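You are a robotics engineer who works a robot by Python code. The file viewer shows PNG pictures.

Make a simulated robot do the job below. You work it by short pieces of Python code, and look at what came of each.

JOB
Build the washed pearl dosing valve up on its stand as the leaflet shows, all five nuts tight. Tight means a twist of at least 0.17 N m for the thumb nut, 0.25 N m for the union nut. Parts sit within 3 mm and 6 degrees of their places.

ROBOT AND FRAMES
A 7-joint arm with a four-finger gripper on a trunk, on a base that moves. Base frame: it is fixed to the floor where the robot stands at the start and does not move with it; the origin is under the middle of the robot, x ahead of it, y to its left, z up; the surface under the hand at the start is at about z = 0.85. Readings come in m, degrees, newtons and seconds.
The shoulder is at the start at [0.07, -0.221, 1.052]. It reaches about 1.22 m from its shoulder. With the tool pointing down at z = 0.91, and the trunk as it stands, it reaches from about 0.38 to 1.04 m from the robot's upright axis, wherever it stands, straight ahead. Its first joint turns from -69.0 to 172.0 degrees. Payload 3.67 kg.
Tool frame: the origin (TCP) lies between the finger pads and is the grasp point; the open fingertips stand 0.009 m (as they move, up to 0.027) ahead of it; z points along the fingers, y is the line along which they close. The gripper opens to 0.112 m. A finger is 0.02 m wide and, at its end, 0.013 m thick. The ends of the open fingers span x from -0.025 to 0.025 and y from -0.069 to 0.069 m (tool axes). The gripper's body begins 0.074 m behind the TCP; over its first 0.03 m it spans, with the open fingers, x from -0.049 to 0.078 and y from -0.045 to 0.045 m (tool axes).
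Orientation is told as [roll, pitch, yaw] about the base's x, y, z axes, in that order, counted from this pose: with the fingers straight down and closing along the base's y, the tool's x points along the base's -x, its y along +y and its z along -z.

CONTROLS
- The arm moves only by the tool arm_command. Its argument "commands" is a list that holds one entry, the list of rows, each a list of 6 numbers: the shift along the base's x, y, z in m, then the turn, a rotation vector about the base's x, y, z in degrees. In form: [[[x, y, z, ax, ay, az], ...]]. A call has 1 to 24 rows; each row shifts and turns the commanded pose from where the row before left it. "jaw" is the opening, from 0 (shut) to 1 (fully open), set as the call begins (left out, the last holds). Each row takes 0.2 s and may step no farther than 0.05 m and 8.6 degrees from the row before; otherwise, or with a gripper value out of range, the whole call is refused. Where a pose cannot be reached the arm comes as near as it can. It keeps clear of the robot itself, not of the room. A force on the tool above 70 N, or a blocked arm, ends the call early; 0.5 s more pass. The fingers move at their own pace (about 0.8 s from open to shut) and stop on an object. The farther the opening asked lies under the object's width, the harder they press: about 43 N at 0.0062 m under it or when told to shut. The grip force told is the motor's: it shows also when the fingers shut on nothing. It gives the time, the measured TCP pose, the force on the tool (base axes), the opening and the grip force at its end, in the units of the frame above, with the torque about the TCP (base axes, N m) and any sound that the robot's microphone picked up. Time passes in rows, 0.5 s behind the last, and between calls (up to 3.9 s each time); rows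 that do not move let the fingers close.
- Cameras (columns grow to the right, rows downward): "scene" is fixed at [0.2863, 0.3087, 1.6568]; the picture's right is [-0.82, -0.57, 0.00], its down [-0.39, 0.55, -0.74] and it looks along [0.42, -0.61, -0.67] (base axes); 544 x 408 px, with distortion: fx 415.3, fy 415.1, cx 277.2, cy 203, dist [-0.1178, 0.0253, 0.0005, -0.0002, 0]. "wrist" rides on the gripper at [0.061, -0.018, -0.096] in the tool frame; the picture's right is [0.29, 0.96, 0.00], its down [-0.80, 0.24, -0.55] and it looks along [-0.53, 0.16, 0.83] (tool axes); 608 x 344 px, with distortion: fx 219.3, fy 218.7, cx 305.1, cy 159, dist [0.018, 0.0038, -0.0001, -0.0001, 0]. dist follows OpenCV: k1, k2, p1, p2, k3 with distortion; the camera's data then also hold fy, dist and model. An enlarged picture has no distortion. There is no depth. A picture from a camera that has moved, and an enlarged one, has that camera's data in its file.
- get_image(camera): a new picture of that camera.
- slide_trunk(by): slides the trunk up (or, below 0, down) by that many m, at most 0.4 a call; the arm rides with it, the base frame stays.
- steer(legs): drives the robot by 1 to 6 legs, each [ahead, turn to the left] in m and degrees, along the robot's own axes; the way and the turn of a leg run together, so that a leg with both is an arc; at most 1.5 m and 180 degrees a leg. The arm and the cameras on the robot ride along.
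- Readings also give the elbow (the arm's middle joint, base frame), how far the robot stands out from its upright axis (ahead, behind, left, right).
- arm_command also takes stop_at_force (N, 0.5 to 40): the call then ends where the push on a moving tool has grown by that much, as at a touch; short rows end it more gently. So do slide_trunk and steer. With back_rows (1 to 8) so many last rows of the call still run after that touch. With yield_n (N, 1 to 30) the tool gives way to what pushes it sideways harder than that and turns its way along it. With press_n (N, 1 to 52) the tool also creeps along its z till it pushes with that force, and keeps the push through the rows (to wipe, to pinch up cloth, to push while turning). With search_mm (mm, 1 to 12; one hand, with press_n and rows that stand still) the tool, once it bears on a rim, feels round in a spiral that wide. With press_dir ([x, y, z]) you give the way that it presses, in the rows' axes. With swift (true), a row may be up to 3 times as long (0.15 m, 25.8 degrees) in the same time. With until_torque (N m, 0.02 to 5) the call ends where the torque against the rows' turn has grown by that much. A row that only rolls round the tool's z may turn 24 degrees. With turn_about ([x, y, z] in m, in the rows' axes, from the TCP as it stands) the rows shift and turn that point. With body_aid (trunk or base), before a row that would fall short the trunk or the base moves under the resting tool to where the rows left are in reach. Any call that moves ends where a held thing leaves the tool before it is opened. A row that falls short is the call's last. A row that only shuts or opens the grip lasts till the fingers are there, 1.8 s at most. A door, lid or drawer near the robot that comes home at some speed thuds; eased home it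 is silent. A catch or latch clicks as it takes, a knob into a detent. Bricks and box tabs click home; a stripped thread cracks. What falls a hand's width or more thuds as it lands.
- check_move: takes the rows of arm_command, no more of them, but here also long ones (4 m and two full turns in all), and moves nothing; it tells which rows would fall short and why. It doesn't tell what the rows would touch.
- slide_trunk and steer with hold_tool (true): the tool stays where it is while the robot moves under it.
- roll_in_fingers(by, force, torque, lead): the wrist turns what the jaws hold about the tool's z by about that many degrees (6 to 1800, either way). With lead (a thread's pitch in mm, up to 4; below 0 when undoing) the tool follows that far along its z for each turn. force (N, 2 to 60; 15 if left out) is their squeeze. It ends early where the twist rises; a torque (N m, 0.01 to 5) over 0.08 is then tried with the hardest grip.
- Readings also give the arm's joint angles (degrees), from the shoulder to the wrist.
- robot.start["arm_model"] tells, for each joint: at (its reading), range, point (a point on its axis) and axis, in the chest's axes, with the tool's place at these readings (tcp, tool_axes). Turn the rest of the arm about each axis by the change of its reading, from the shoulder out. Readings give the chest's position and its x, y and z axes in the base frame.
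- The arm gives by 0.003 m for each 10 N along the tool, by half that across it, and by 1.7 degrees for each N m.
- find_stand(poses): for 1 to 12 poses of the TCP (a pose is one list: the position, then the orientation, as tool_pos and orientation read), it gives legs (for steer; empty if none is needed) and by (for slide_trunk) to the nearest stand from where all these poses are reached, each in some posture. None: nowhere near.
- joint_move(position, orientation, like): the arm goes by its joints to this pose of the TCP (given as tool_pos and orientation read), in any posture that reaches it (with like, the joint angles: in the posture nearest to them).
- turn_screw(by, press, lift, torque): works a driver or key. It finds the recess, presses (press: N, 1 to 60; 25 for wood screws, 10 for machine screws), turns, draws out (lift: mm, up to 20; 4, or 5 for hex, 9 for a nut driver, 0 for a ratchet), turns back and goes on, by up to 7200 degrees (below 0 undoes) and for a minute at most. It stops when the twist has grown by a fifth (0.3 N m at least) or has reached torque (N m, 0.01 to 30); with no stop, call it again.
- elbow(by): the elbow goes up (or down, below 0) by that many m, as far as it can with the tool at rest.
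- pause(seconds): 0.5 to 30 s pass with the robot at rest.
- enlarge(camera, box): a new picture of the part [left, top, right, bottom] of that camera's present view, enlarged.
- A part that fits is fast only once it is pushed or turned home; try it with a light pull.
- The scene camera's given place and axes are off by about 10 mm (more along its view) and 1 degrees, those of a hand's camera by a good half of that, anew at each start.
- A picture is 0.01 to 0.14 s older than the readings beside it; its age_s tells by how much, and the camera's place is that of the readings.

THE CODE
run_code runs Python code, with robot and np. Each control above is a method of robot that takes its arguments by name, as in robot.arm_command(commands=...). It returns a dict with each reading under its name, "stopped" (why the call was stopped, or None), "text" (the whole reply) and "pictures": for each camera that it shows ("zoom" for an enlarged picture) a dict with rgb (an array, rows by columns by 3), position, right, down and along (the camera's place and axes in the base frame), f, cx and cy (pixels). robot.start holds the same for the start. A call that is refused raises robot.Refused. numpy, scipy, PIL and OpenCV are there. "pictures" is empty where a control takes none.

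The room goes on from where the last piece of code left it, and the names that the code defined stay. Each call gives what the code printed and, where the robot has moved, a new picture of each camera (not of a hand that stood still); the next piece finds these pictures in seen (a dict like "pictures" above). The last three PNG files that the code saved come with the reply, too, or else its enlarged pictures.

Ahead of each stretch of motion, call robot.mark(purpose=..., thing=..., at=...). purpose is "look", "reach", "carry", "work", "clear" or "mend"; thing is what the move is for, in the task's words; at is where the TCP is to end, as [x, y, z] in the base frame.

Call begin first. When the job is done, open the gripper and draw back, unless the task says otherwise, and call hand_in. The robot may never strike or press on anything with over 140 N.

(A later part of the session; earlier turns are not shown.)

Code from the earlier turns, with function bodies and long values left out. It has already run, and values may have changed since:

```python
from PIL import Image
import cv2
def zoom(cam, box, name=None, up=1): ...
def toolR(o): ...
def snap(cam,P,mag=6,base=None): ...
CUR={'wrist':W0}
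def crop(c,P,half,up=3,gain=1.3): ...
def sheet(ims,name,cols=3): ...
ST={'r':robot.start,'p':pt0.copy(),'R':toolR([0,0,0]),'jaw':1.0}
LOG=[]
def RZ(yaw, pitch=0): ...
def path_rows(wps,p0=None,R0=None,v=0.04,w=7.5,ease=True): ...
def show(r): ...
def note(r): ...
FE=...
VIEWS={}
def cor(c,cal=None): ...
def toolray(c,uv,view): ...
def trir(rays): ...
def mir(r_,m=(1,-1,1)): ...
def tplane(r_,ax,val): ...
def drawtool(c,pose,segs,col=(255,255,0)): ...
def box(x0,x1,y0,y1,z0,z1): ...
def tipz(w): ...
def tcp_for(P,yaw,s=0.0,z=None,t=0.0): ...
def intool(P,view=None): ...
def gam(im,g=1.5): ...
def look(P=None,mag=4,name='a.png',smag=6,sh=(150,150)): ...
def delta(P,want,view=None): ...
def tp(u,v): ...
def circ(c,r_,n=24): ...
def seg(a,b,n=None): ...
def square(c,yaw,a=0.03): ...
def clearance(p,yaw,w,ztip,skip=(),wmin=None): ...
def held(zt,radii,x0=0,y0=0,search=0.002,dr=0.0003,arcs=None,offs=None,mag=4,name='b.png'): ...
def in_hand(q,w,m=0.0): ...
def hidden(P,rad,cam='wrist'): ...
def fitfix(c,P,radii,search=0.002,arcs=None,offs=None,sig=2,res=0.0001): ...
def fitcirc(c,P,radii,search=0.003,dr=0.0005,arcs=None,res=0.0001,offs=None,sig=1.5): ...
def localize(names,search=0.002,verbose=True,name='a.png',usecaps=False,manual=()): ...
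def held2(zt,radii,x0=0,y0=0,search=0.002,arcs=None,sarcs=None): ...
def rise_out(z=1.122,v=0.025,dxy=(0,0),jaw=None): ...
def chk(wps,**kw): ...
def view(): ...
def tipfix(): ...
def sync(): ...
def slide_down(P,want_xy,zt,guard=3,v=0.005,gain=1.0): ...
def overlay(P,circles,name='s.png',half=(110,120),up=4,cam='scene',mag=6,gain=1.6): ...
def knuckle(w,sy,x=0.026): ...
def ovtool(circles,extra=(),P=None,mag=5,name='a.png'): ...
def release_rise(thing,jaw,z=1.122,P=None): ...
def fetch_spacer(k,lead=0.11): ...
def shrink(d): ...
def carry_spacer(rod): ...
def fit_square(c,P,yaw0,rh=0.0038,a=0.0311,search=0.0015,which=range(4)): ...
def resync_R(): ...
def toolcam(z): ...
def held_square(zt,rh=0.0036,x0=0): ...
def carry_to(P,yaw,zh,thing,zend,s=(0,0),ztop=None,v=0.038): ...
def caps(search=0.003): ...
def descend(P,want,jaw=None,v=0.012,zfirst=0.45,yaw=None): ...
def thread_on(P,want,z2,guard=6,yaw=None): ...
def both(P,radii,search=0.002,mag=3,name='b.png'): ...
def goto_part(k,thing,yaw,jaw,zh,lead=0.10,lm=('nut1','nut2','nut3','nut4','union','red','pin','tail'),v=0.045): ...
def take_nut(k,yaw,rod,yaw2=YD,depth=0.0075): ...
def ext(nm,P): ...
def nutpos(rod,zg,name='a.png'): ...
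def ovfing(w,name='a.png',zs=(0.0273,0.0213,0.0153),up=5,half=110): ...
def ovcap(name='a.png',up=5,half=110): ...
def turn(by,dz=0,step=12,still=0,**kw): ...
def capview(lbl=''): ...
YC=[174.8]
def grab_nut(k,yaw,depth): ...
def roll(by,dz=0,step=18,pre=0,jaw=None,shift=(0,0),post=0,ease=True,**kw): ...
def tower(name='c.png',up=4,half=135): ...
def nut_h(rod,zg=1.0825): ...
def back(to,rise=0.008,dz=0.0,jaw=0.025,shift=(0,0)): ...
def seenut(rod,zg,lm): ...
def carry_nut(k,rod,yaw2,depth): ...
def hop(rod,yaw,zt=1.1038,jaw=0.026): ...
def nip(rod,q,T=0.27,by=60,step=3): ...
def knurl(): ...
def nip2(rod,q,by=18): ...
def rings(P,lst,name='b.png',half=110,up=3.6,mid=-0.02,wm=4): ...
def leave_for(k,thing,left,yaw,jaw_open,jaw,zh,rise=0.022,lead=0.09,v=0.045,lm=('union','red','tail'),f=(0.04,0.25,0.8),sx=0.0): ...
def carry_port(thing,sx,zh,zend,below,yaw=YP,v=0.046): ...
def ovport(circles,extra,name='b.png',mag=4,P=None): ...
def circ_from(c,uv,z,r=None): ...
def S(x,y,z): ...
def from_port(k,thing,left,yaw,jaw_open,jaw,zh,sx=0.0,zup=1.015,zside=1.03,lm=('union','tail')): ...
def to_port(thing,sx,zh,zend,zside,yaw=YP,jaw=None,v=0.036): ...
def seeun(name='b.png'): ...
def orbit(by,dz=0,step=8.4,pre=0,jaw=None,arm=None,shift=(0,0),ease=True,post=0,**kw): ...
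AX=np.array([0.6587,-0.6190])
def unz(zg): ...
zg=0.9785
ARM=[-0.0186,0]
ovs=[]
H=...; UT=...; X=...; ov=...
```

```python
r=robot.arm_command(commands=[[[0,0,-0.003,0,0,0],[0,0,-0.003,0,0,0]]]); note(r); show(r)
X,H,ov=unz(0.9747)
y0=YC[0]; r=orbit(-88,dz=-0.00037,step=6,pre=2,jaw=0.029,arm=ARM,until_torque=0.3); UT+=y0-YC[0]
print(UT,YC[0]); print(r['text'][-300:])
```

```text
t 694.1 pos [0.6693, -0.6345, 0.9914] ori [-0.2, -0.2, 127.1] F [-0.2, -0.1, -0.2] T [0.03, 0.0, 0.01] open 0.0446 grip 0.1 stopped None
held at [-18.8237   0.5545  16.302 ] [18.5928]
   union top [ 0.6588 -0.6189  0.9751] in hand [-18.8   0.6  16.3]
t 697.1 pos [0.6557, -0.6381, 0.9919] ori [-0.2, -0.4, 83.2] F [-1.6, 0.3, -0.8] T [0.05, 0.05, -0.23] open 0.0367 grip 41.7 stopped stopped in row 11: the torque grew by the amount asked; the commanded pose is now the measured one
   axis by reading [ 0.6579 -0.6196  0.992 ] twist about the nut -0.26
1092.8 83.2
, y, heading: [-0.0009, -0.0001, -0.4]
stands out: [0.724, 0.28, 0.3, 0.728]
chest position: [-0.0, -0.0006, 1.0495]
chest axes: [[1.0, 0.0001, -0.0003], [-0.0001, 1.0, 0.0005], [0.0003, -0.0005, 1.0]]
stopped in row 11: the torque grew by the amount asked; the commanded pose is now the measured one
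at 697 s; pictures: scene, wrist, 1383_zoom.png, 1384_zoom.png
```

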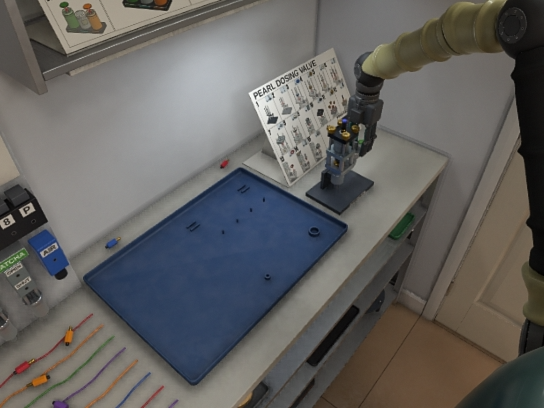

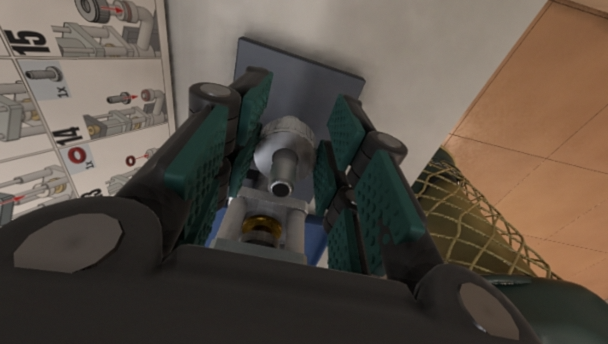

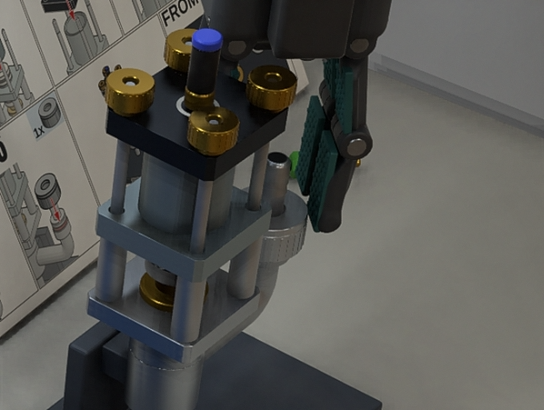

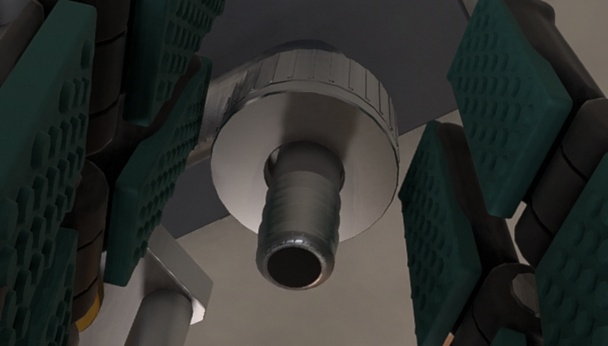

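```python
T0=r['torque'][2]; y0=YC[0]
r=orbit(-8,step=0.7,ease=False,arm=ARM,post=3,until_torque=0.46-T0); UT+=y0-YC[0]
print(UT,YC[0]); print(r['text'])
```

```text
t 702.9 pos [0.6543, -0.6378, 0.9904] ori [-0.2, -0.4, 76.6] F [-1.4, 0.3, 4.8] T [0.07, -0.14, 0.53] open 0.0367 grip 42.1 stopped None
   axis by reading [ 0.6586 -0.6197  0.9905] twist about the nut 0.547
1100.8 75.2
t: 702.9
tool_pos: [0.6543, -0.6378, 0.9904]
orientation: [-0.2, -0.4, 76.6]
ft_force: [-1.4, 0.3, 4.8]
mean force: [0.64, -1.2, 1.96]
torque: [0.07, -0.14, 0.53]
opening: 0.0367
gripper_force: 42.1
joint angles: [153.0, 18.5, -30.8, 94.2, -0.1, -53.4, -112.0]
elbow: [0.3166, -0.4065, 1.4715]
joints allow a turn about the tool's z of: [330.0, -100.0]
trunk travel left (down, up): [-0.498, 0.342]
robot x, y, heading: [-0.0009, -0.0001, -0.4]
stands out: [0.722, 0.28, 0.3, 0.728]
chest position: [-0.0001, -0.0007, 1.0495]
chest axes: [[1.0, 0.0, -0.0002], [0.0, 1.0, 0.0006], [0.0002, -0.0006, 1.0]]
at 703 s; pictures: scene, wrist
```

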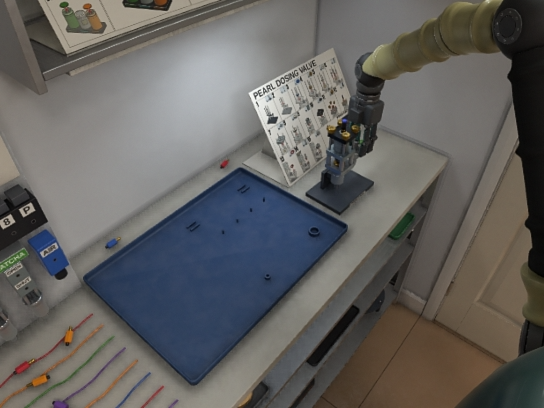

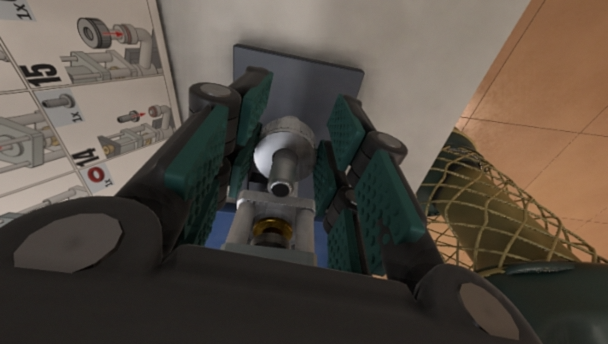

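```python
p0=np.array(r['tool_pos']); ST['p']=p0.copy(); ST['R']=RZ(YC[0]); END=np.array([0.585,-0.665,1.21])
wps=[(p0+[0,-0.004,0.05],None),(p0+[-0.015,-0.015,0.11],None),(END,None)]
assert chk(wps,v=0.03)
robot.mark(purpose='clear',thing='union nut',at=[float(x) for x in END])
rows,p,R=path_rows(wps,v=0.03); r=robot.arm_command(commands=[[[0]*6]*3+rows+[[0]*6]],jaw=0.055/0.1124); ST['p'],ST['R']=p,R; note(r); print(r['text'])
view()
z=zoom('scene',[295,100,395,215]); Image.fromarray(np.clip(cv2.resize(z['rgb'],None,fx=2.2,fy=2.2,interpolation=cv2.INTER_CUBIC)*1.5,0,255).astype(np.uint8)).save('a.png')
zw=snap('wrist',np.array([0.663,-0.575,1.02]),mag=2.5); Image.fromarray(np.clip(cv2.resize(zw['rgb'],None,fx=2.2,fy=2.2,interpolation=cv2.INTER_CUBIC)*1.3,0,255).astype(np.uint8)).save('b.png')
```

```text
9 every row is in reach
t: 706.6
tool_pos: [0.5853, -0.665, 1.2101]
orientation: [-0.1, -0.5, 75.6]
ft_force: [0.0, 0.1, -0.5]
torque: [0.02, 0.0, -0.01]
opening: 0.0554
gripper_force: 0.1
joint angles: [164.1, 11.3, -40.8, 86.6, 2.7, -74.2, -118.3]
elbow: [0.2331, -0.3459, 1.5285]
joints allow a turn about the tool's z of: [340.0, -60.0]
trunk travel left (down, up): [-0.498, 0.342]
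robot x, y, heading: [-0.0009, -0.0001, -0.4]
stands out: [0.646, 0.28, 0.3, 0.754]
chest position: [-0.0001, -0.0004, 1.0497]
chest axes: [[1.0, -0.0001, -0.0002], [0.0001, 1.0, 0.0003], [0.0002, -0.0003, 1.0]]
at 707 s; pictures: scene, wrist, a.png, b.png
```

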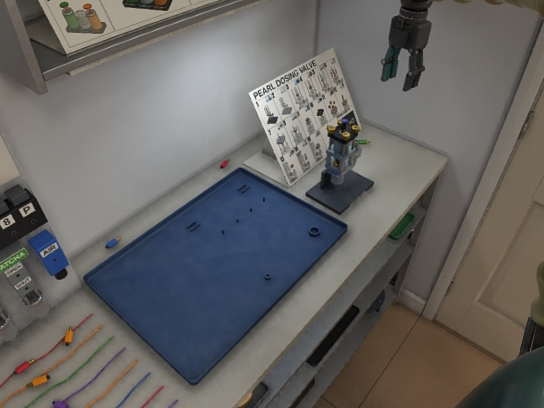

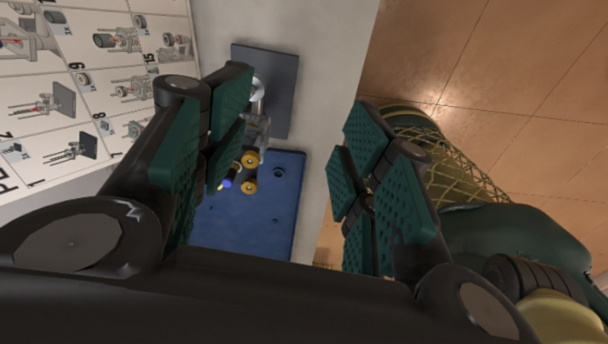

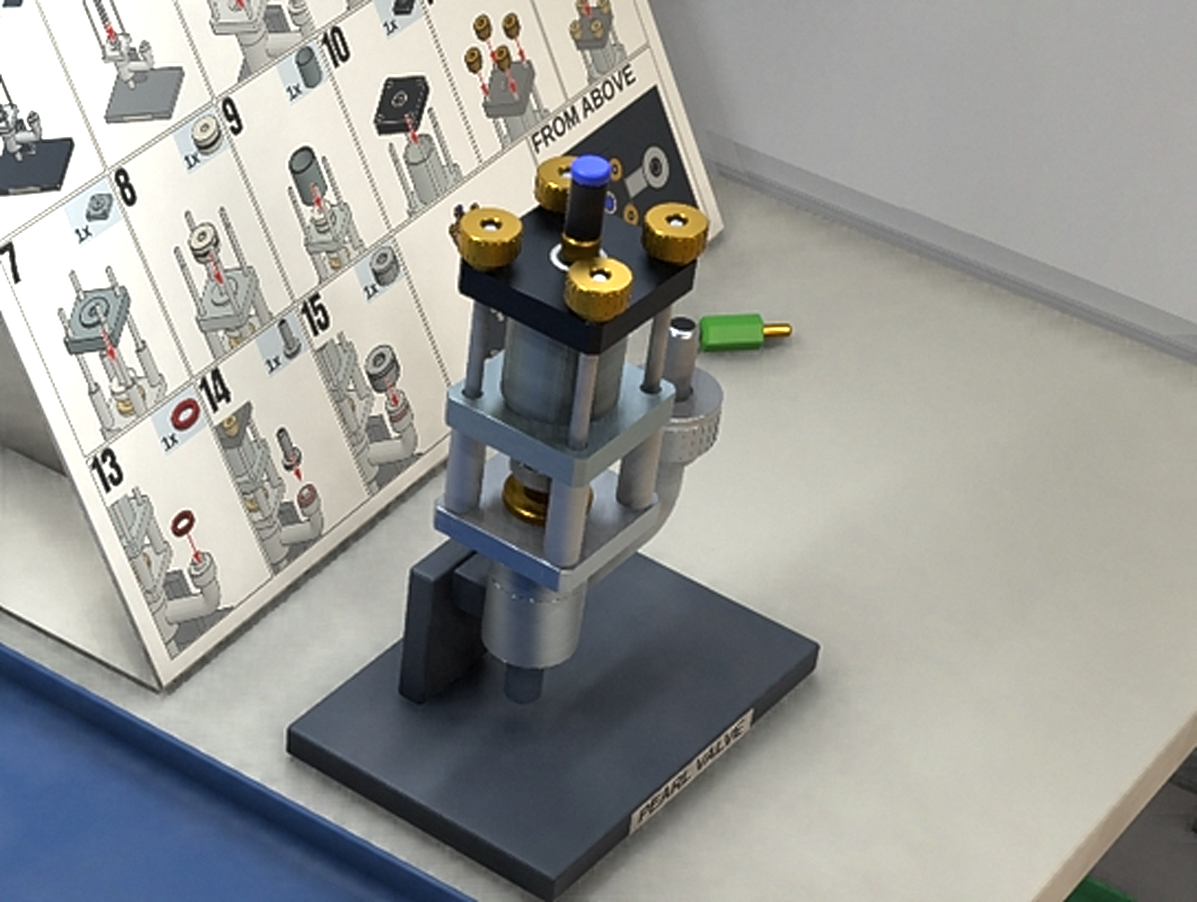

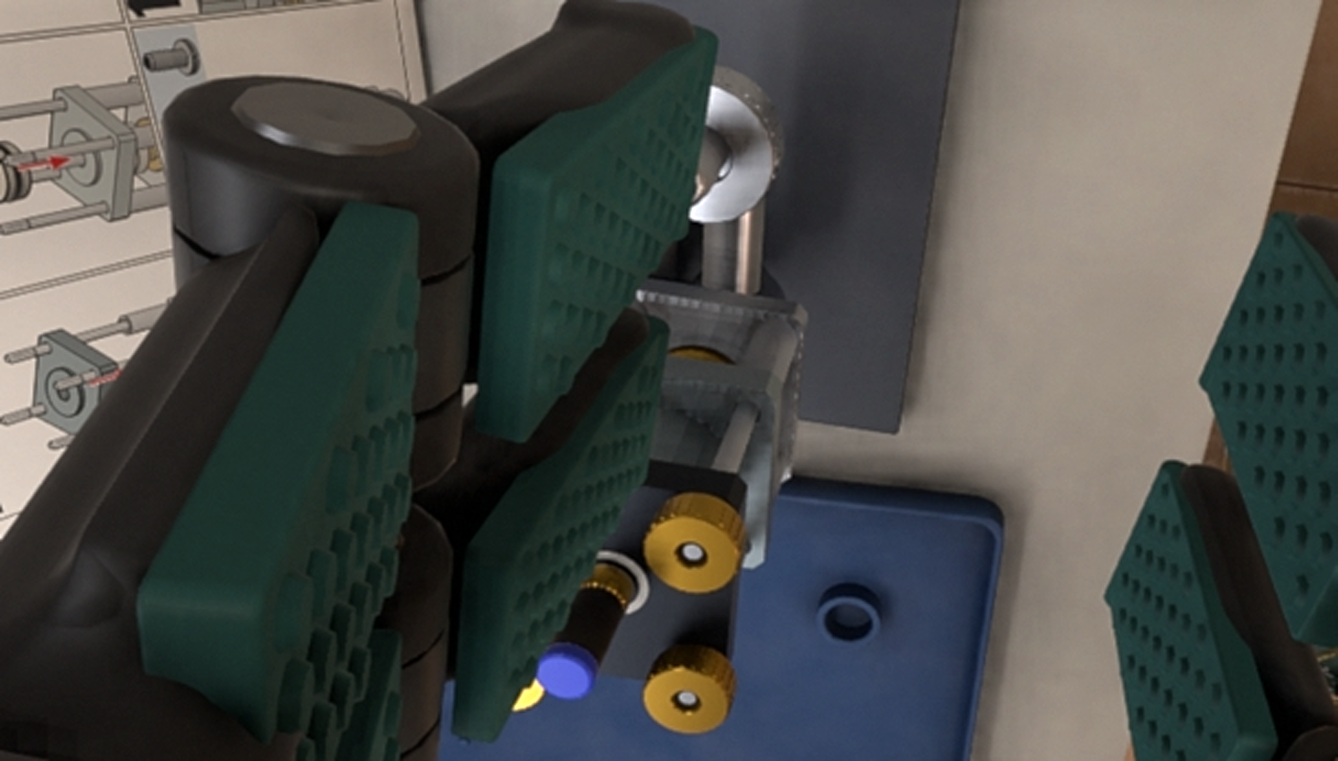

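```python
for k in 'ABCD': nut_h('rod'+k)
def axh(xy,zg,rad,lbl):
    P=np.r_[xy,zg]; z=snap('scene',P); Q,rr,ov=fitcirc(z,P,rad,search=0.002,dr=0.0002,sig=2)
    c=z['position']; d=Q-c; t=((P-c)[:2]@d[:2])/(d[:2]@d[:2]); X=c+t*d; print(lbl,X,'off',(X-P)[:2]*1000)
axh(FE['captop'][0][:2],1.103,[0.0055],'pin top'); axh(AX,1.003,[0.0044],'stem top'); axh(AX,0.9745,[0.0186],'union top')
print('sounds',[(l[2]['t'],[x for x in l[2]['text'].split('\n') if 'heard' in x]) for l in LOG if 'heard' in l[2].get('text','')])
a=robot.start['pictures']['scene']['rgb']; b=robot.get_image(camera='scene')['pictures']['scene']['rgb']
Image.fromarray(cv2.resize(np.hstack([a,b]),None,fx=1.6,fy=1.6,interpolation=cv2.INTER_CUBIC)).save('a.png')
P=np.array([0.666,-0.555,1.025]); acc=[]
for i in range(3):
    z=snap('scene',P,mag=6); c=crop(z,P,(170,200),up=2.8,gain=1.0); acc.append(c['rgb'].astype(float))
Image.fromarray((255*np.clip(np.mean(acc,0)/170,0,1)**0.75).astype(np.uint8)).save('b.png')
```

```text
rodA nut top [ 0.6923 -0.5242  1.0828] off [0.1543 0.0758]
rodB nut top [ 0.6872 -0.5677  1.0827] off [0.4957 0.2285]
rodC nut top [ 0.6485 -0.5188  1.0831] off [0.1054 0.0465]
rodD nut top [ 0.6434 -0.5624  1.0826] off [0.3781 0.1561]
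pin top [ 0.6676 -0.5435  1.1048] off [-0.3854 -0.1738]
stem top [ 0.6583 -0.6192  1.0036] off [-0.4354 -0.1757]
union top [ 0.6586 -0.619   0.9744] off [-0.0719 -0.0291]
sounds [(172.2, ['heard: snap']), (565.4, ['heard: snap'])]
at 707 s; pictures: a.png, b.png
```

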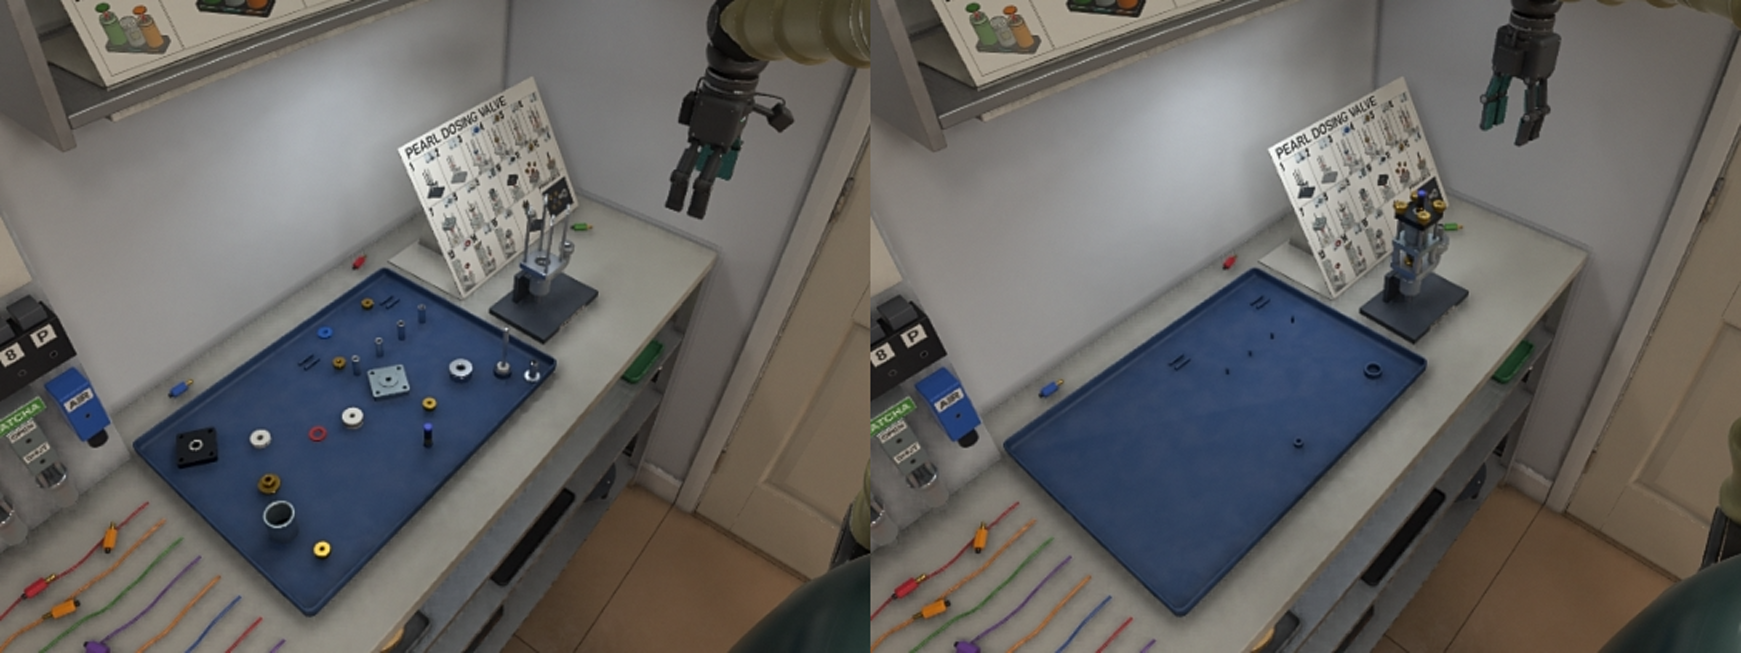

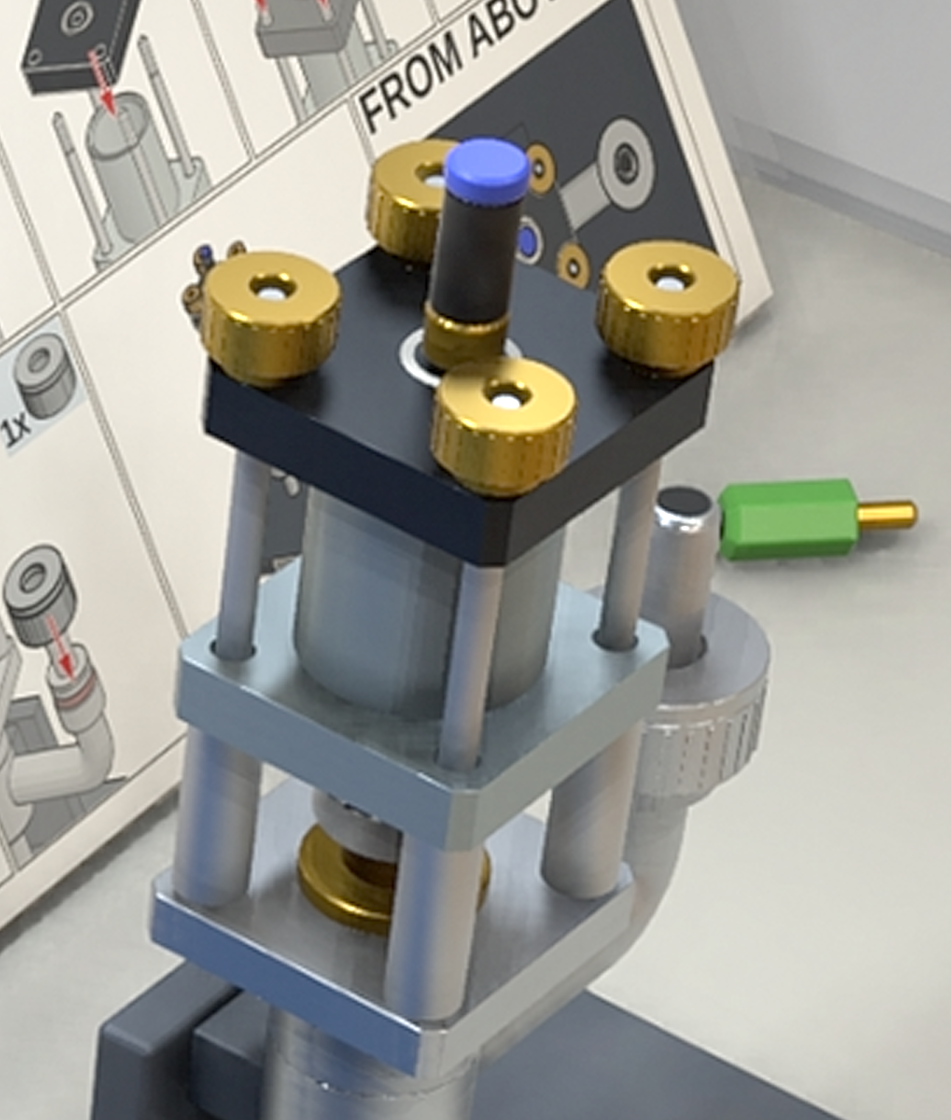

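Request:
hand_in()

```text
Handed in.
```

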